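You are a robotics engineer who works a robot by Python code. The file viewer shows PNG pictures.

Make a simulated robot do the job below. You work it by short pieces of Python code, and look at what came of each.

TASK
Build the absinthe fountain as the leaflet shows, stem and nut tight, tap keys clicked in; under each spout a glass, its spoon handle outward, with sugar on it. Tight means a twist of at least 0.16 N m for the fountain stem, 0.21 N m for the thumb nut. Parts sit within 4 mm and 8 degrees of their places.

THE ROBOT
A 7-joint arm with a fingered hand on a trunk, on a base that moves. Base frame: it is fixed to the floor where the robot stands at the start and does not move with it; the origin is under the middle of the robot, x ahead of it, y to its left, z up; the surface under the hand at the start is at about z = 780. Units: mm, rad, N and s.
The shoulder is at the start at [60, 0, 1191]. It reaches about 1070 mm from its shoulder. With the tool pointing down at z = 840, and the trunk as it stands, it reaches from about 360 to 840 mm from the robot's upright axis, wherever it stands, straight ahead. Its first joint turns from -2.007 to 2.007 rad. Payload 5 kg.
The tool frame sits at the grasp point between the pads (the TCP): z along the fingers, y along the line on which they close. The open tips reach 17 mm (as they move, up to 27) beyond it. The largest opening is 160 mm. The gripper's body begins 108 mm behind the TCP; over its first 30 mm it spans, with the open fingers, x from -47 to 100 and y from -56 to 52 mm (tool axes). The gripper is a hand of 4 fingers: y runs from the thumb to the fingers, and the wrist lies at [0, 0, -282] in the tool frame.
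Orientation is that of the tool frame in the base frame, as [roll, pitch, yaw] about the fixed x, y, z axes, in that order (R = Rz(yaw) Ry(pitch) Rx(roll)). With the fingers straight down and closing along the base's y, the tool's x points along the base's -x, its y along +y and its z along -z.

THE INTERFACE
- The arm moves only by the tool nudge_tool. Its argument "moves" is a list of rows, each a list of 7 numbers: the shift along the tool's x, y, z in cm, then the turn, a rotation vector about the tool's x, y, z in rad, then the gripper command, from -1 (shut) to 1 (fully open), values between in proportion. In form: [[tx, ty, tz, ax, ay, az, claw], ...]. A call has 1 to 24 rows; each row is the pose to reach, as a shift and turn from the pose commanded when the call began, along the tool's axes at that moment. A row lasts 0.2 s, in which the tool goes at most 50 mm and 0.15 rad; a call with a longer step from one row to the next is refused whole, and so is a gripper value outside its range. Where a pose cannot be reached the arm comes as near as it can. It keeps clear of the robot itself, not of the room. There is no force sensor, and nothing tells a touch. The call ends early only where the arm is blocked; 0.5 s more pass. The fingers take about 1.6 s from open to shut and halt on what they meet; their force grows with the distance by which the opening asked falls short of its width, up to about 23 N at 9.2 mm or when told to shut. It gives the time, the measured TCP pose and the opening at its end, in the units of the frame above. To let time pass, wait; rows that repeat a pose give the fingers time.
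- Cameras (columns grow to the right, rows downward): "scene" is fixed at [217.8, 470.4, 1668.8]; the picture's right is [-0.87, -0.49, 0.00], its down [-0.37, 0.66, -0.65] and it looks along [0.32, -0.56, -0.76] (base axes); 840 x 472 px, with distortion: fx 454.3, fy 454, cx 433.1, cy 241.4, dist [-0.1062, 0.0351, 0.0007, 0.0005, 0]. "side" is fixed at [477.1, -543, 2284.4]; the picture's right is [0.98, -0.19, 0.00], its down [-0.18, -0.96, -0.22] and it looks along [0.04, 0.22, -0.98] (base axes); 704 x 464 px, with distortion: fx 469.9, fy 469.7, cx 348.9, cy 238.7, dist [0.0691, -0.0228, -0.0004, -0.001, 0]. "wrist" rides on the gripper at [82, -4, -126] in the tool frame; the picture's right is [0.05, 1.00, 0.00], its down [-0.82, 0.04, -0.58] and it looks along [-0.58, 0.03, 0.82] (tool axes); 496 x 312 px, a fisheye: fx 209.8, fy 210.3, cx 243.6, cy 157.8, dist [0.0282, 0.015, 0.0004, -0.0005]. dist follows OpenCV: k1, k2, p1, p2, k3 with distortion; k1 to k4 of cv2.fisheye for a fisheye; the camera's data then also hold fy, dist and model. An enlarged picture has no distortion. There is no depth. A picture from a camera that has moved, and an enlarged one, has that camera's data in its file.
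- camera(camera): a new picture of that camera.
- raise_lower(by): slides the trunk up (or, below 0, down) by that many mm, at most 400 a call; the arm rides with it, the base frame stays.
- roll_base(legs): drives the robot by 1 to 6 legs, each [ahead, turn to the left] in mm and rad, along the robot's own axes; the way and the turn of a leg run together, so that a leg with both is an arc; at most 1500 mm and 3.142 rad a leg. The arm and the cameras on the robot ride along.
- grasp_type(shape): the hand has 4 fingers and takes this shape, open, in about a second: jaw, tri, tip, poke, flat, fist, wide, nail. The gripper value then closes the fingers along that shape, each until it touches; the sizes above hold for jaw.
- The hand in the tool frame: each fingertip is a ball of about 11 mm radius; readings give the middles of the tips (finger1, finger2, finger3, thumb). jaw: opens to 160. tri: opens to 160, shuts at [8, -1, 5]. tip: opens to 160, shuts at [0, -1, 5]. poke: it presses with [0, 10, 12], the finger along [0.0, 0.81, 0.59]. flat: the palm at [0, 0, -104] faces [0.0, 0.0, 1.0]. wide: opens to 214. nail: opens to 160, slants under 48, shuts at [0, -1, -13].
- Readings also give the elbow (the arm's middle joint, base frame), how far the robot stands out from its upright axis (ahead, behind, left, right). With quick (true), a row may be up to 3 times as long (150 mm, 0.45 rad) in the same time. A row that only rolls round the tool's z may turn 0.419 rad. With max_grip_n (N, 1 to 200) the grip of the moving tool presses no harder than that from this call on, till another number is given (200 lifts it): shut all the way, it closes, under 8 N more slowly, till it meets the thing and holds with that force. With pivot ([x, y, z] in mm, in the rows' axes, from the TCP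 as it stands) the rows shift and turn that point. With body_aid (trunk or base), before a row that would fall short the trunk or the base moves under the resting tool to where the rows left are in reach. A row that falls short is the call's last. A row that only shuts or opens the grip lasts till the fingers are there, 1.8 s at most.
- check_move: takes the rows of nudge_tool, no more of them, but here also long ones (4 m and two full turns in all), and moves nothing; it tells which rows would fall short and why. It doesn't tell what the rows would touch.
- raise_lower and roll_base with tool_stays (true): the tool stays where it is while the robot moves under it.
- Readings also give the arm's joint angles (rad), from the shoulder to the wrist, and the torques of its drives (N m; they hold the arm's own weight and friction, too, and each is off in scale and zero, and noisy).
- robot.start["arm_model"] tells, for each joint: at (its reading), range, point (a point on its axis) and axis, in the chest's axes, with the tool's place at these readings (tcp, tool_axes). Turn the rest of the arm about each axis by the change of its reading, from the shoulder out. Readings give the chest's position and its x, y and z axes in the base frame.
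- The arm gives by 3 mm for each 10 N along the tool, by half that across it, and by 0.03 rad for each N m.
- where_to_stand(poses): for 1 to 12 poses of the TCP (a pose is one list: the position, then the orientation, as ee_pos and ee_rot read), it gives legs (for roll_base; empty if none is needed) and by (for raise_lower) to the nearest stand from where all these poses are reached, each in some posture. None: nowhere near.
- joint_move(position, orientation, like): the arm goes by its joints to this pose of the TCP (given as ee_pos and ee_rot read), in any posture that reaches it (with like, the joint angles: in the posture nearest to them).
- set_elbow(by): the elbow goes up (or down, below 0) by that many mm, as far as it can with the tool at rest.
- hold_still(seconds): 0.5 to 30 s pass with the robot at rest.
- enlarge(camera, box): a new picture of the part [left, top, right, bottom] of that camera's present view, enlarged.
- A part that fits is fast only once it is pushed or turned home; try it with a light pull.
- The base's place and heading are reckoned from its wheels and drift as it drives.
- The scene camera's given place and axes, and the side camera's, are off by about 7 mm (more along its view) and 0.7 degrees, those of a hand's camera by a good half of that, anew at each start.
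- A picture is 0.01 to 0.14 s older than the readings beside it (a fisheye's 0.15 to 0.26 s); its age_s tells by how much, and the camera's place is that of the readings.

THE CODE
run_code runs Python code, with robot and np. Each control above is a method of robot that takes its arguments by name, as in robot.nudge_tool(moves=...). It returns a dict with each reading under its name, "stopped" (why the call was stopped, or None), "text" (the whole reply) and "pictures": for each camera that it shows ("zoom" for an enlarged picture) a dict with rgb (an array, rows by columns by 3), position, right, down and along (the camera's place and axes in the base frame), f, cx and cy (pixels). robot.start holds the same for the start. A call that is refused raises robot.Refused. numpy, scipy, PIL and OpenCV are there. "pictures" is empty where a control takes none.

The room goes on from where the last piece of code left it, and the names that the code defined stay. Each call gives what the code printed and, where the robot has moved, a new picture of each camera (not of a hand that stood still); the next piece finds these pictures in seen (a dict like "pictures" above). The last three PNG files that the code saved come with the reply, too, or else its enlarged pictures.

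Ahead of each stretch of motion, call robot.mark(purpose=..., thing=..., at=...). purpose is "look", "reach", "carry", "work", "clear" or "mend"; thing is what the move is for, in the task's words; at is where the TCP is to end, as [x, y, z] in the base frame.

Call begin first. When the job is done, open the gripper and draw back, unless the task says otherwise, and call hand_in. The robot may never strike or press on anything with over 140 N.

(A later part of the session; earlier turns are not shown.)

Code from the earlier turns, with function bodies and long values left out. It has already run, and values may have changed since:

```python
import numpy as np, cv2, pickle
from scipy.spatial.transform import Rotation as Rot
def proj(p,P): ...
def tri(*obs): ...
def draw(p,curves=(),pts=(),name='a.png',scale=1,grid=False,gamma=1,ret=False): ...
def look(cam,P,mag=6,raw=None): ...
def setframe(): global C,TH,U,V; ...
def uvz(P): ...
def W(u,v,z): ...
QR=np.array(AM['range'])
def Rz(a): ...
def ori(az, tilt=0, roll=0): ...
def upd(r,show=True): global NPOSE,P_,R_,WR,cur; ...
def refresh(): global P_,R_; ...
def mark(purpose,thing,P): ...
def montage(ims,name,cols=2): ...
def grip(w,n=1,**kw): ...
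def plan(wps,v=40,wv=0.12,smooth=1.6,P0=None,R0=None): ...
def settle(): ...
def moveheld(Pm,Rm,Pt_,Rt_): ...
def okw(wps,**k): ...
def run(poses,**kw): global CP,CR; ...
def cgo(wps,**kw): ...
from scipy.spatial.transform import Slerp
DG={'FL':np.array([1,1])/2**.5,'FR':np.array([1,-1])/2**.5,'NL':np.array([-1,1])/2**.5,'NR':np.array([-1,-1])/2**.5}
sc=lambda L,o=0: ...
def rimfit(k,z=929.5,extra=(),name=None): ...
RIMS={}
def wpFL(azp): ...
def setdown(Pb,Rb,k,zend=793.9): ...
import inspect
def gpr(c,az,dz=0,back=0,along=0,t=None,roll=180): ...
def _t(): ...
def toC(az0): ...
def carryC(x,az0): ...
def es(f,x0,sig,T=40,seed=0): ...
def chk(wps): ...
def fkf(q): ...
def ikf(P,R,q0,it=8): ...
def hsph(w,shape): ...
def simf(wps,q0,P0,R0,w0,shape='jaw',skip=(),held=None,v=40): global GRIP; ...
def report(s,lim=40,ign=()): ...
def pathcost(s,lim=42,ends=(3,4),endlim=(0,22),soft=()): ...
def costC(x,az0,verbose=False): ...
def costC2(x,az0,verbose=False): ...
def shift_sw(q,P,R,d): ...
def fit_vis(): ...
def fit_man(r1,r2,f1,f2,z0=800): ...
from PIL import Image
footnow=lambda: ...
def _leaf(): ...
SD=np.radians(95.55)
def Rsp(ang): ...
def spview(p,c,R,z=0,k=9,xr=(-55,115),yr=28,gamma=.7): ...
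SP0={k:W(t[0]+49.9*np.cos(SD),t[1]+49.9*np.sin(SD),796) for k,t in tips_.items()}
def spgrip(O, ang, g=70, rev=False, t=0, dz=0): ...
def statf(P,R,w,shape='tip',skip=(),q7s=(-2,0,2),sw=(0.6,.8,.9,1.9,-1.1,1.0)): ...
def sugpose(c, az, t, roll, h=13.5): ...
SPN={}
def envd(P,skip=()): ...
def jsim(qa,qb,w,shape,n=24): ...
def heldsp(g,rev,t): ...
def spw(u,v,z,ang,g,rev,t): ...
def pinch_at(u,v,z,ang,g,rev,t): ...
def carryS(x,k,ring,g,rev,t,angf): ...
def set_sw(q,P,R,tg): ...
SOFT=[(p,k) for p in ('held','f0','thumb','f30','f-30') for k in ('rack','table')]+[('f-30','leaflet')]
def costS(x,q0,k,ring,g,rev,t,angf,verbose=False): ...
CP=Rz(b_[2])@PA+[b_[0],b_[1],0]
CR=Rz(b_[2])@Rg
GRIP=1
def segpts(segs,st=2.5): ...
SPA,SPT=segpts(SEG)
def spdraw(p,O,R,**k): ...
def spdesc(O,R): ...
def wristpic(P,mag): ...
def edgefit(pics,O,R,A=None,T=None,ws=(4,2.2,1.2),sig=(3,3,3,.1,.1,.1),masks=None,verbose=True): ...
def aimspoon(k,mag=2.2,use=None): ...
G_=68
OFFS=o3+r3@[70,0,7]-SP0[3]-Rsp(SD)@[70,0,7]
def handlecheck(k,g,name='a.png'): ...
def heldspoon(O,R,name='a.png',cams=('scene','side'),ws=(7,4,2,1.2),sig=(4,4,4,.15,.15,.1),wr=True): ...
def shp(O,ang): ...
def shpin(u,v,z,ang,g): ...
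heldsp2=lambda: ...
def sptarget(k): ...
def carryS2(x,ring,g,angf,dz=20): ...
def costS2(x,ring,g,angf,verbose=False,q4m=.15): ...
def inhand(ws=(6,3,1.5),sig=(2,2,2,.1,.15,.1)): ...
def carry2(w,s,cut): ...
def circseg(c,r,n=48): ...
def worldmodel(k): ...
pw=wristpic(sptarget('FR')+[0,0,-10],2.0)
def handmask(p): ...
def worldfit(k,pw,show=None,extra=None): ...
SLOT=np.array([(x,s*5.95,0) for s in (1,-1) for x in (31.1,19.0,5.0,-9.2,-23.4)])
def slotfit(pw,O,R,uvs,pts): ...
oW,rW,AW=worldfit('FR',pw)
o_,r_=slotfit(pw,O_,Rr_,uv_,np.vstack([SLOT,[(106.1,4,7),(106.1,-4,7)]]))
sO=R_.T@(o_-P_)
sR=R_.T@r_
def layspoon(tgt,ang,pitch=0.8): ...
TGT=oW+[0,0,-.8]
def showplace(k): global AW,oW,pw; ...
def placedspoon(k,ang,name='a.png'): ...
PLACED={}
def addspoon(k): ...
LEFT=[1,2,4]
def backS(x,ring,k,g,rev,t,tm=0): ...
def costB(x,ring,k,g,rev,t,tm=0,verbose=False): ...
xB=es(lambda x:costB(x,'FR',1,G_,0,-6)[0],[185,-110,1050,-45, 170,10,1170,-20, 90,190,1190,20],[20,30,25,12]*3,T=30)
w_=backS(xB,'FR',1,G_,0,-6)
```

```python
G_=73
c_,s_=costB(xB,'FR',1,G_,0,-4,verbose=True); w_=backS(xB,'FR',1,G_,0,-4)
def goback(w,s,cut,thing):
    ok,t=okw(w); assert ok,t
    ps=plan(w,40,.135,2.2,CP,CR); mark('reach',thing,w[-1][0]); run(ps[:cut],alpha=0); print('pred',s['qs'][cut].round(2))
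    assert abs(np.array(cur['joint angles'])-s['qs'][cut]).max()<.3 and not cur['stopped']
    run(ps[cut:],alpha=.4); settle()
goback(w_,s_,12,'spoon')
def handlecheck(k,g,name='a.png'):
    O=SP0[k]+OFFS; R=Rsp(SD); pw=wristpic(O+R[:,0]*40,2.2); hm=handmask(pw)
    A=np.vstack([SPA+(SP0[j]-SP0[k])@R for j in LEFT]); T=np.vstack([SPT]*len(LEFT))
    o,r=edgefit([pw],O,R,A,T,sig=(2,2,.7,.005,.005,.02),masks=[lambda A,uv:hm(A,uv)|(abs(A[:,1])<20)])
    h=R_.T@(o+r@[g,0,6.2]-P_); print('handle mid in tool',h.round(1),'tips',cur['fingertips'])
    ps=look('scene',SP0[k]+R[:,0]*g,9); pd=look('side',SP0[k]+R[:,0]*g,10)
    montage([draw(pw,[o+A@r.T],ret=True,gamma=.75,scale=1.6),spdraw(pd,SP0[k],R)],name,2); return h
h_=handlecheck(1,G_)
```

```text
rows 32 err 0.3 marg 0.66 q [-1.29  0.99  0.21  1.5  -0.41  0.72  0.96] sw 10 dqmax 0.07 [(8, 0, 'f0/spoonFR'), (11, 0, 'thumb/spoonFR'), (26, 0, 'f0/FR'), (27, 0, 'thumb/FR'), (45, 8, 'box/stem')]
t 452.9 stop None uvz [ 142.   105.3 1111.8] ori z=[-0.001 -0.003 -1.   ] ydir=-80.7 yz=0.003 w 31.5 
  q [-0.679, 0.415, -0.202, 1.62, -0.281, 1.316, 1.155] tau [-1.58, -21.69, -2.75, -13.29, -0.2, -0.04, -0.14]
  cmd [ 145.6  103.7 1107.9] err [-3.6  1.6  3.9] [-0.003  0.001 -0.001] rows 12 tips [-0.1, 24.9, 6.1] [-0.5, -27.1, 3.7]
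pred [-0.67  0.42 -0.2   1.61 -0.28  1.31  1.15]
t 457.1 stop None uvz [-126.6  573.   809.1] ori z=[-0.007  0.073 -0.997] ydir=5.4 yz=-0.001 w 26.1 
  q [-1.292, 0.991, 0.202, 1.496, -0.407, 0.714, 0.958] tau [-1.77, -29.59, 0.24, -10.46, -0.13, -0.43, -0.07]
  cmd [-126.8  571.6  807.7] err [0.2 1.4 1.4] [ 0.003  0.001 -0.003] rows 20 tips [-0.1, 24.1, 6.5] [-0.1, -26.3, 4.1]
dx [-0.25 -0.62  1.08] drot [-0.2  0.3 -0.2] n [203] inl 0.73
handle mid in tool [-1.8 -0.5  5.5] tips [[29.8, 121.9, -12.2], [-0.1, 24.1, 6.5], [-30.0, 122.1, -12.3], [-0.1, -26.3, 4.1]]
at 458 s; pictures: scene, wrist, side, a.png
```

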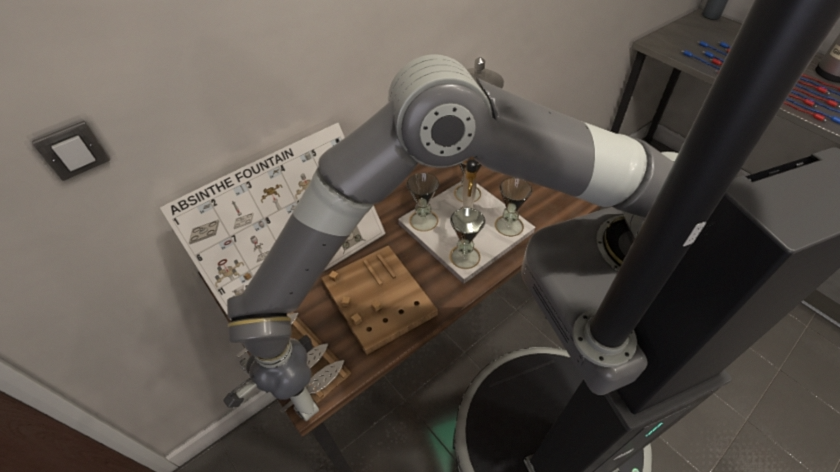

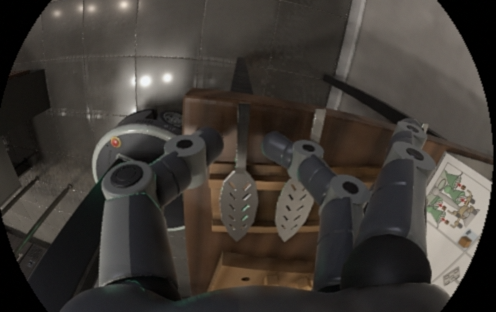

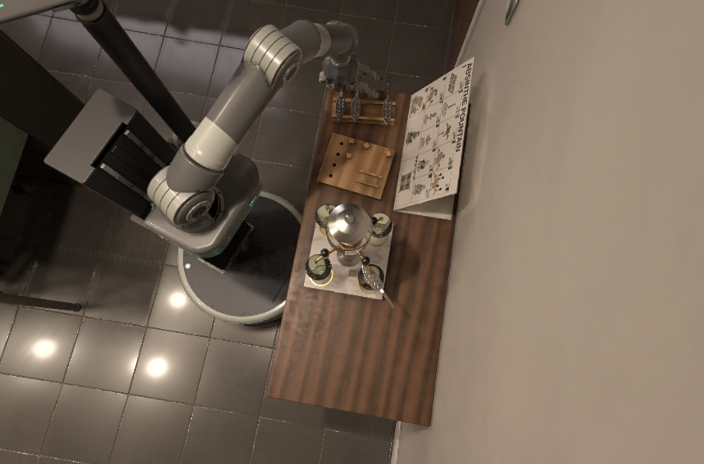

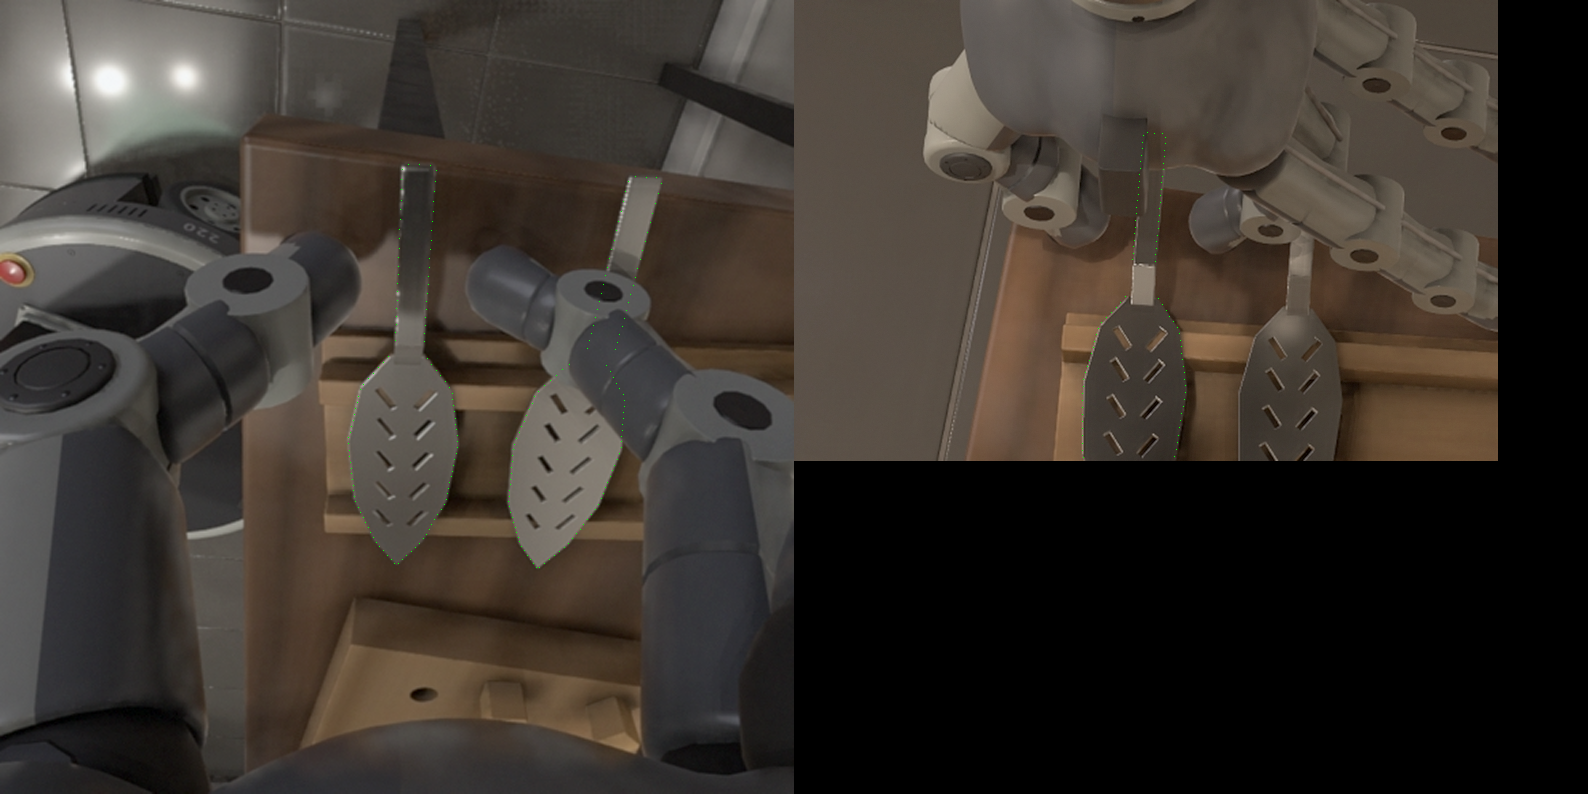

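```python
Pq=CP+R_@[-1.2,0,1.5]
run([(Pq,CR,GRIP),(Pq,CR,-1)],alpha=0,max_grip_n=17); print(cur['fingertips'])
mark('carry','spoon',spgrip(sptarget('NL'),135,G_)[0])
cgo([(CP+[0,0,30],CR,None,9)]); settle()
hs_=heldspoon(SP0[1]+[0,0,26],Rsp(SD)@Rot.from_rotvec([0,-.07,0]).as_matrix())
```

```text
t 459.5 stop None uvz [-126.   572.3  806.2] ori z=[-0.005  0.073 -0.997] ydir=5.4 yz=0.002 w 1.3 
  q [-1.292, 0.991, 0.201, 1.501, -0.407, 0.707, 0.962] tau [-1.38, -29.97, 0.11, -10.33, -0.24, -0.21, -0.08]
  cmd [-126.6  571.1  806.7] err [ 0.6  1.2 -0.5] [ 0.002 -0.002 -0.002] rows 2 tips [0.3, 5.9, 4.1] [-0.1, -9.4, 2.4]
[[30.3, 106.6, -1.0], [0.3, 5.9, 4.1], [-30.1, 107.0, -1.1], [-0.1, -9.4, 2.4]]
t 461.1 stop None uvz [-126.   571.6  837.8] ori z=[-0.005  0.073 -0.997] ydir=5.4 yz=0.002 w 1.2 
  q [-1.285, 0.932, 0.208, 1.52, -0.407, 0.754, 0.941] tau [-1.4, -29.46, 0.19, -10.5, -0.23, -0.19, -0.12]
  cmd [-126.6  571.1  836.7] err [0.6 0.5 1.1] [ 0.002 -0.002 -0.002] rows 6 tips [0.3, 5.9, 4.1] [-0.2, -9.3, 2.1]
dx [0.33 2.08 4.8 ] drot [20.8  1.3 -0.2] n [74, 81] inl 0.52
fixed: O [-120.9  503.   826.8] head 95.5 pitch(handle up) 2.7 roll 20.8
dx [ 1.15 -2.12 -3.18] drot [10.8  2.2 -0.5] n [96] inl 0.61
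wrist: O [-120.2  504.4  823.1] head 96.0 pitch(handle up) 0.5 roll 31.6
at 462 s; pictures: scene, wrist, side, a.png
```

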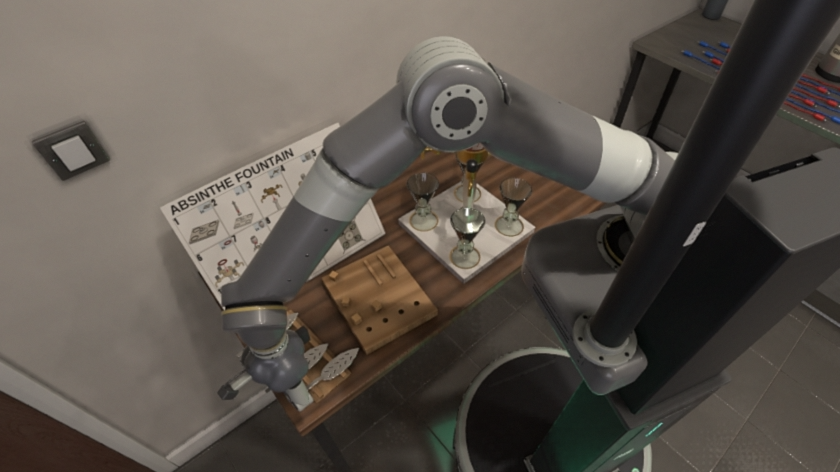

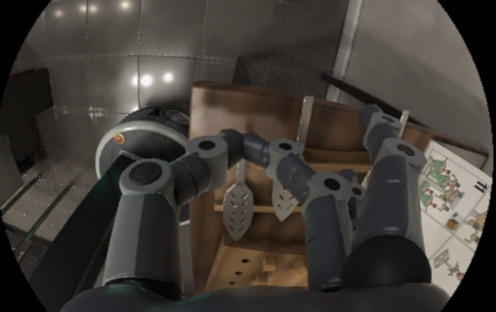

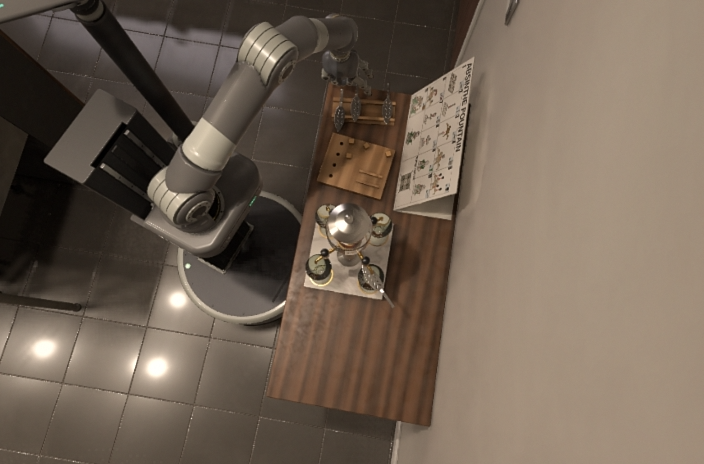

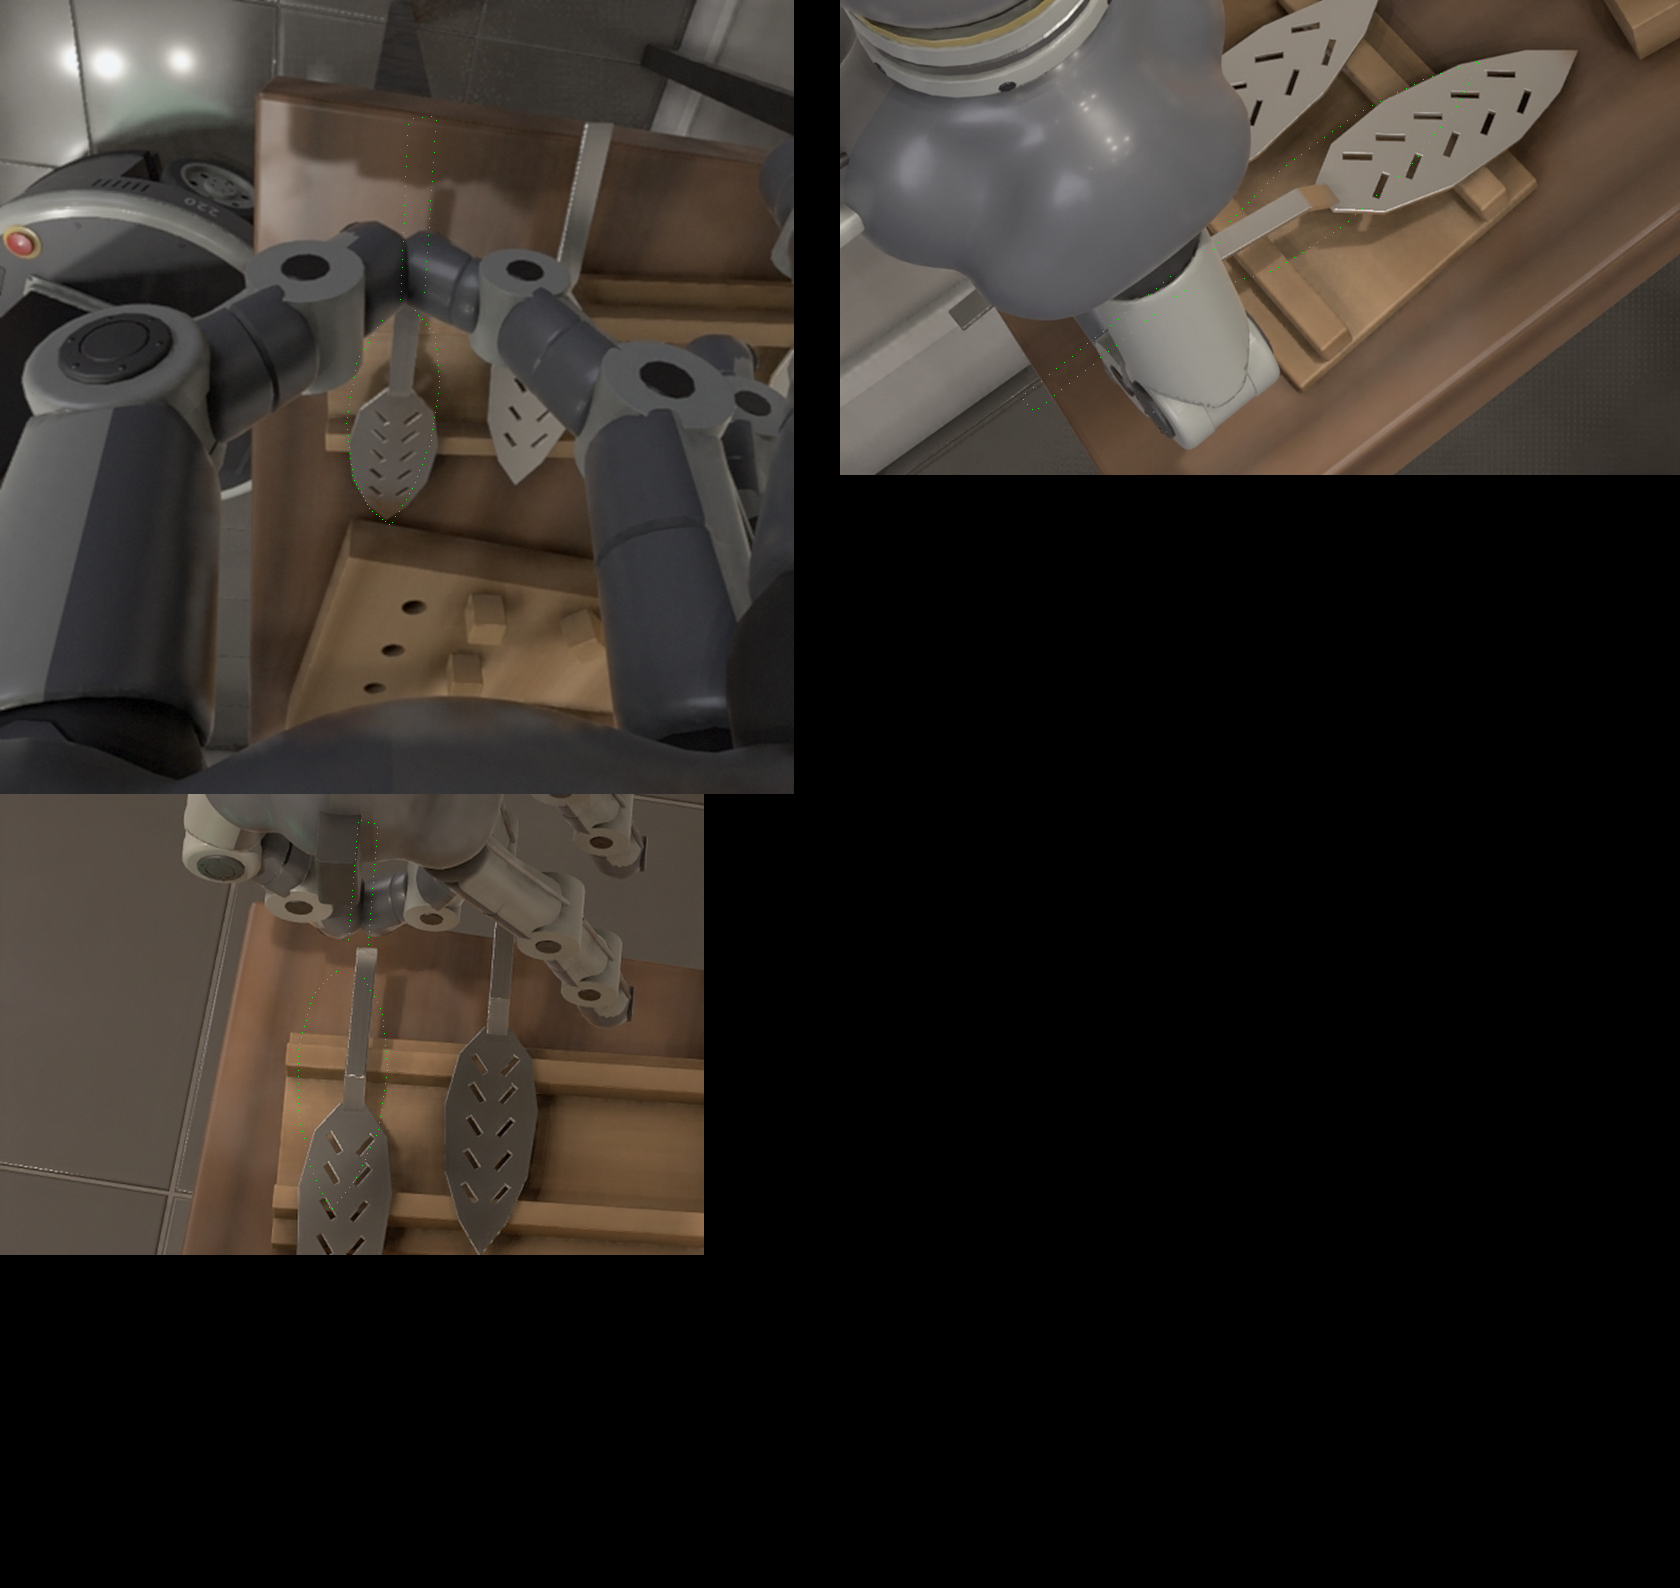

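```python
pS=look('scene',W(-115,480,800),7); pD=look('side',W(-115,480,800),9); pw=wristpic(W(-115,480,800),2.6)
montage([draw(pS,[],ret=True,gamma=.75,scale=1.2),draw(pD,[],ret=True,gamma=.75,scale=1.2),draw(pw,[],ret=True,gamma=.75,scale=1.6)],'b.png',2)
best=None
for dx in (-40,-46,-52):
  for pit in (6,12):
    R0_=Rsp(SD)@Rot.from_rotvec([0,-np.radians(pit),0]).as_matrix()
    o,r=edgefit([pS,pD],SP0[1]+Rsp(SD)[:,0]*dx+[0,0,-2],R0_,ws=(7,4,2,1.2),sig=(8,4,6,.1,.15,.1)); print(spdesc(o,r))
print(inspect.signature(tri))
```

```text
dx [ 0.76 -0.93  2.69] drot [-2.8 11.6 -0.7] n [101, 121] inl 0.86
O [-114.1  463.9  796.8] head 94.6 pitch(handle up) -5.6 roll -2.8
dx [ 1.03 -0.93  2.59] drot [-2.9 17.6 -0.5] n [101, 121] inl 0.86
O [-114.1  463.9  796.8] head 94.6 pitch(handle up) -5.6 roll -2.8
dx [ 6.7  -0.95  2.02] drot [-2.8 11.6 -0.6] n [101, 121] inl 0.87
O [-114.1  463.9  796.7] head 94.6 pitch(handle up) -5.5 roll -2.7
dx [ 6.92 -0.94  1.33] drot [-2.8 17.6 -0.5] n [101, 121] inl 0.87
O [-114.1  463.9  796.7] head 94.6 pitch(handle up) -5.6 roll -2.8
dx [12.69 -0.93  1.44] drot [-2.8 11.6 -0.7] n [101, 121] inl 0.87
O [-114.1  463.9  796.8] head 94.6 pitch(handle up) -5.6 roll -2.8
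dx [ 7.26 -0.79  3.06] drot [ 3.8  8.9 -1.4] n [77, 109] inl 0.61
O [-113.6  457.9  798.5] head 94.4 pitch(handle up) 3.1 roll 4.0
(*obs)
at 462 s; pictures: b.png
```

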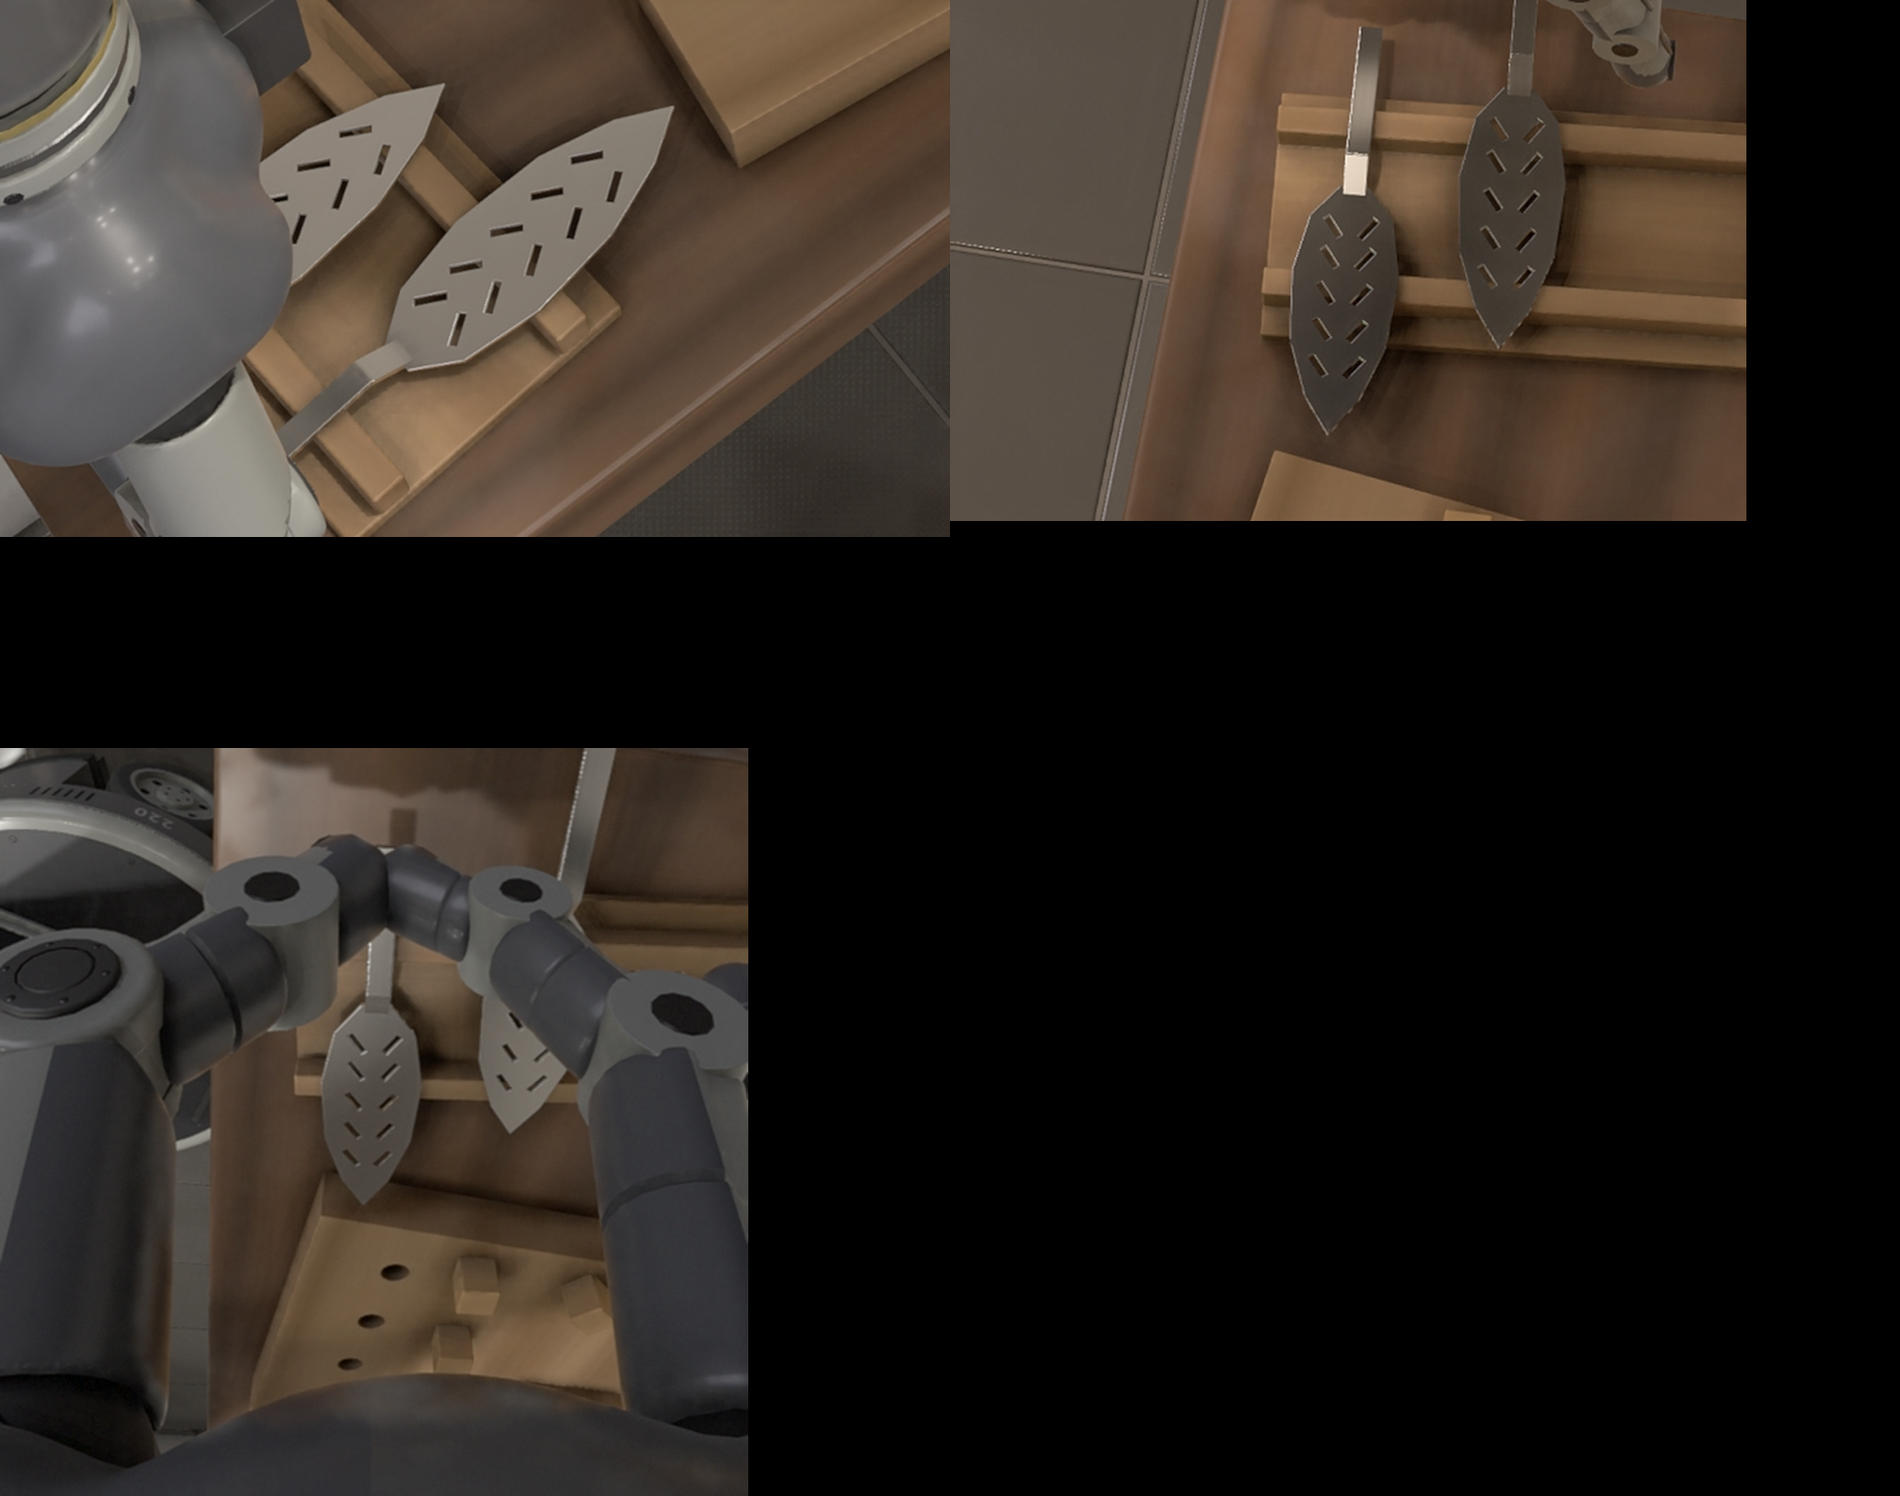

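```python
o1,r1=edgefit([pS,pD],W(-114.1,463.9,796.8),Rsp(np.radians(94.6))@Rot.from_rotvec([0,np.radians(5.6),0]).as_matrix(),ws=(2,1.2),sig=(2,2,2,.01,.05,.05)); print(spdesc(o1,r1))
hp_=o1+r1@[97,0,6.2]; print(uvz(hp_))
Rq=ori(94.6+180,6,0); Pq=hp_+OFFS+[0,0,2.6]-Rq@[0,-1,5.]; print(uvz(Pq))
mark('mend','spoon',Pq)
cgo([(Pq+[0,0,16],Rq,28,10),(Pq,Rq,26,5)],alpha=.4); settle()
def endcheck(o1,r1,g):
    pw=wristpic(o1+OFFS+r1[:,0]*60,2.2); hm=handmask(pw)
    A=np.vstack([SPA,(SP0[2]+SPA@Rsp(SD).T-o1)@r1]); T=np.vstack([SPT,SPT@Rsp(SD).T@r1])
    o,r=edgefit([pw],o1+OFFS,r1,A,T,sig=(2,2,.7,.005,.005,.02),masks=[lambda A,uv:hm(A,uv)|(abs(A[:,1])<20)])
    print('handle mid in tool',(R_.T@(o+r@[g,0,6.2]-P_)).round(1),'tips',cur['fingertips'])
    pd=look('side',o1+r1[:,0]*g,14)
    montage([draw(pw,[o+A@r.T],ret=True,gamma=.75,scale=1.8),spdraw(pd,o1,r1,scale=1.3)],'a.png',2)
endcheck(o1,r1,97)
```

```text
dx [-0.09 -0.02 -0.02] drot [-1.  -0.1  0.2] n [101, 121] inl 0.82
O [-114.1  463.8  796.8] head 94.8 pitch(handle up) -5.5 roll -1.0
[-122.236  560.616  793.604]
[-123.25   557.207  801.718]
t 464.1 stop None uvz [-121.8  555.9  803.6] ori z=[ 0.012 -0.106 -0.994] ydir=4.9 yz=0.003 w 25.5 
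  q [-1.375, 1.051, 0.127, 1.367, -0.489, 0.967, 0.929] tau [-1.58, -31.04, -1.16, -10.6, -0.36, -0.04, -0.13]
  cmd [-123.3  557.2  801.7] err [ 1.5 -1.3  1.9] [-0.002 -0.003  0.005] rows 8 tips [0.3, 24.2, 7.3] [0.3, -26.0, 4.6]
dx [ 0.6  -1.47  2.05] drot [-0.1  0.2 -0.3] n [200] inl 0.88
handle mid in tool [ 2.3 -0.6  7.4] tips [[30.9, 124.0, -14.0], [0.3, 24.2, 7.3], [-30.1, 125.0, -14.2], [0.3, -26.0, 4.6]]
at 465 s; pictures: scene, wrist, side, a.png
```

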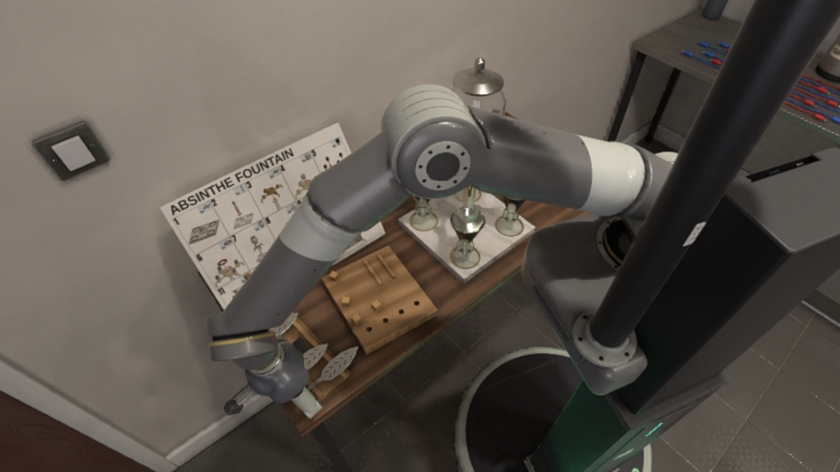

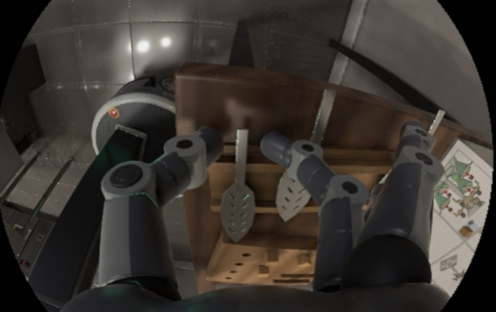

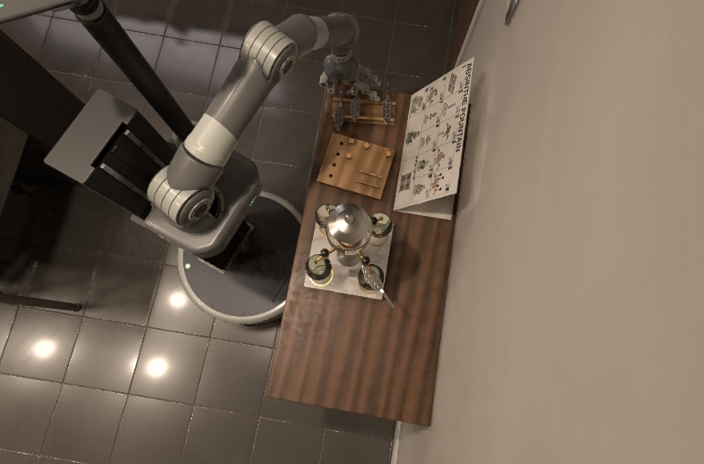

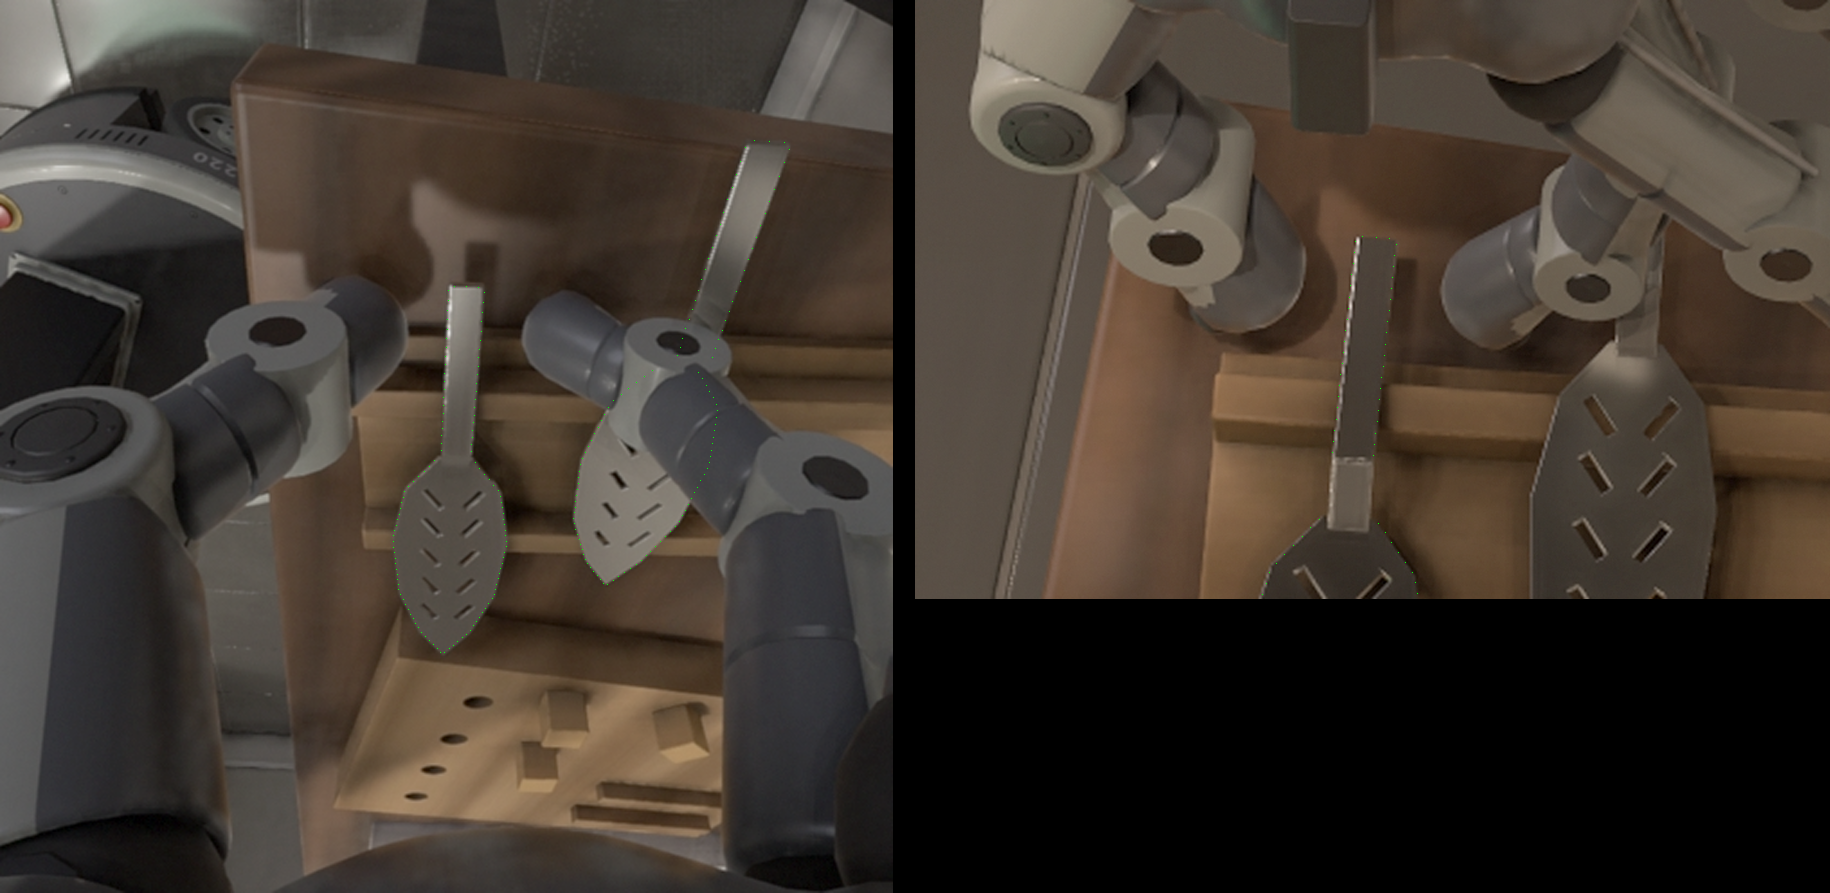

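```python
Pq=CP+R_@[1.2,0,0.3]
run([(Pq,CR,GRIP),(Pq,CR,-1)],alpha=0,max_grip_n=7); print(cur['fingertips'],cur['time_s'])
settle(); print(cur['width'],cur['fingertips'])
endcheck(o1,r1,97)
```

```text
t 466.0 stop None uvz [-122.9  556.9  802.3] ori z=[ 0.012 -0.106 -0.994] ydir=4.9 yz=0.003 w 4.2 
  q [-1.377, 1.056, 0.127, 1.361, -0.489, 0.969, 0.927] tau [-1.39, -30.39, -1.14, -10.66, -0.25, 0.04, -0.06]
  cmd [-122.8  557.8  802. ] err [-0.2 -0.9  0.3] [-0.001 -0.002  0.003] rows 2 tips [0.3, 11.1, 6.5] [0.3, -15.6, 3.8]
[[29.8, 120.6, -11.0], [0.3, 11.1, 6.5], [-30.5, 120.7, -10.8], [0.3, -15.6, 3.8]] 466.0
3.9 [[30.7, 106.6, -1.2], [0.3, 11.1, 6.5], [-29.1, 108.7, -2.1], [0.3, -15.6, 3.8]]
dx [ 1.34 -0.37  2.34] drot [-0.3 -0.3  0.1] n [202] inl 0.84
handle mid in tool [ 1.9 -1.1  5.1] tips [[30.7, 106.6, -1.2], [0.3, 11.1, 6.5], [-29.1, 108.7, -2.1], [0.3, -15.6, 3.8]]
at 466 s; pictures: scene, wrist, side, a.png
```

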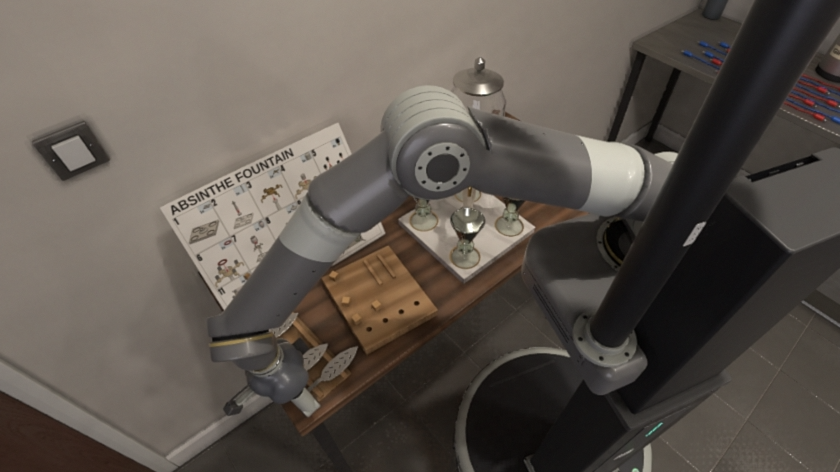

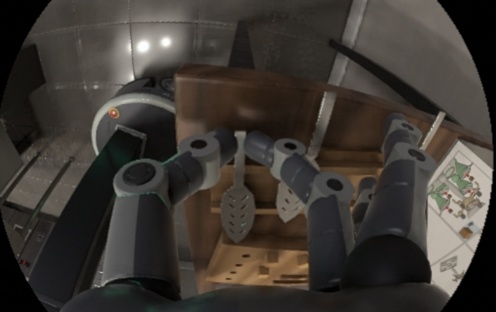

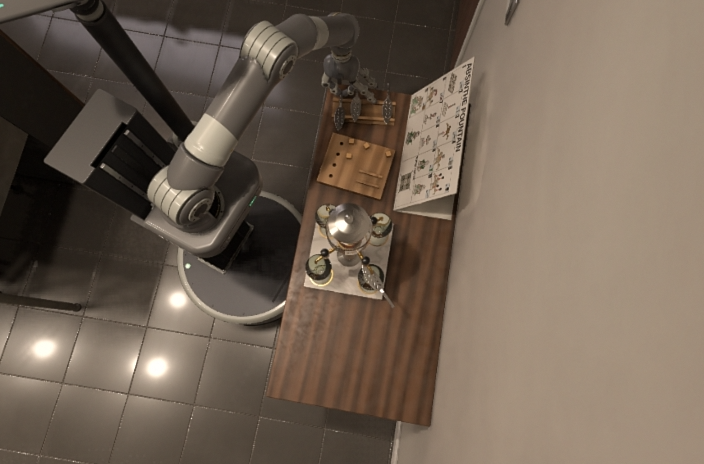

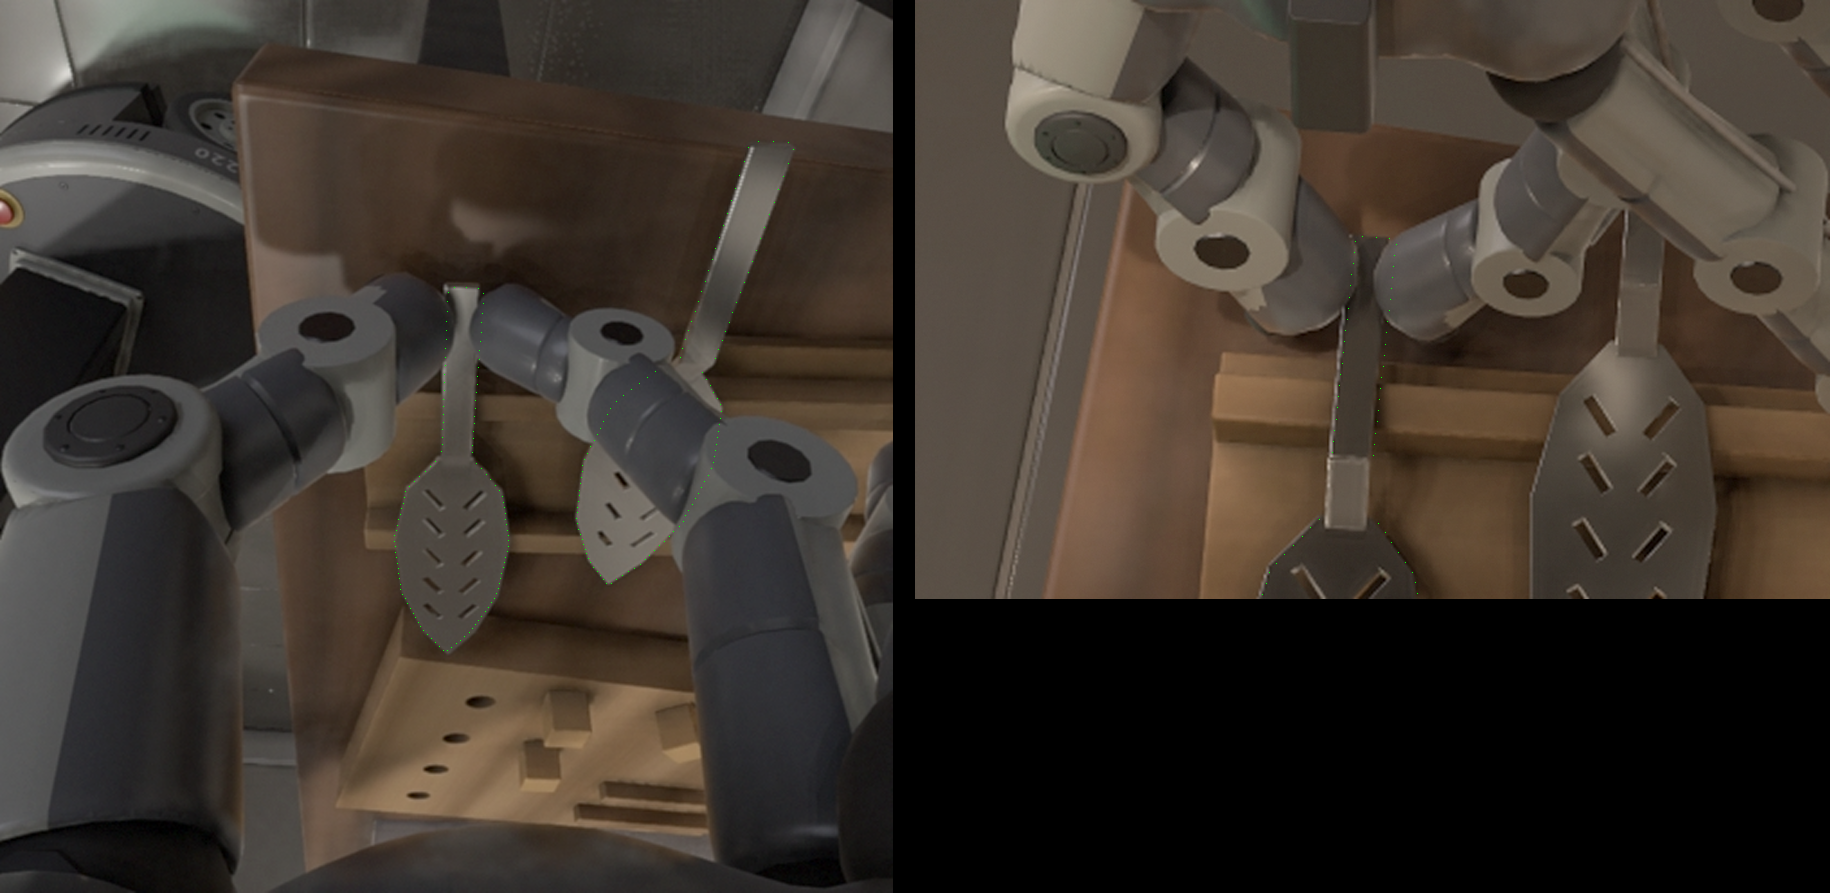

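```python
Pn,Rn=moveheld(o1+OFFS,r1,SP0[1]+OFFS+[0,0,.3],Rsp(SD)); d_=Pn-CP; print((Rz(-TH)@d_).round(1))
cgo([(CP+[0,0,d_[2]+2.5],Rn,None,6),(Pn+[0,0,2.5],Rn,None,11),(Pn,Rn,None,3)],alpha=0); 
print(cur['width'],cur['fingertips'])
hs_=heldspoon(SP0[1],Rsp(SD))
```

```text
[-5.8 38.4  8.9]
t 468.8 stop None uvz [-130.1  596.3  811.3] ori z=[-0.014 -0.01  -1.   ] ydir=5.3 yz=-0.015 w 0.0 
  q [-1.344, 1.065, 0.195, 1.316, -0.475, 0.93, 0.923] tau [-1.14, -31.84, 0.36, -10.57, -0.12, -0.19, -0.12]
  cmd [-128.5  596.2  811. ] err [-1.6  0.1  0.3] [ 0.    -0.001 -0.004] rows 9 tips [-0.7, 6.6, 5.4] [1.0, -10.8, 3.8]
0.0 [[30.0, 114.3, -6.1], [-0.7, 6.6, 5.4], [-30.0, 113.7, -6.1], [1.0, -10.8, 3.8]]
dx [-1.09  0.75 -1.66] drot [30.5 -3.2  3.1] n [65, 75] inl 0.56
fixed: O [-119.5  502.   794.3] head 97.7 pitch(handle up) 3.9 roll 30.4
dx [-3.05 -2.62  0.13] drot [16.1  2.9  0.1] n [90] inl 0.54
wrist: O [-116.8  499.4  792.9] head 99.6 pitch(handle up) 1.7 roll 46.4
at 469 s; pictures: scene, wrist, side, a.png
```

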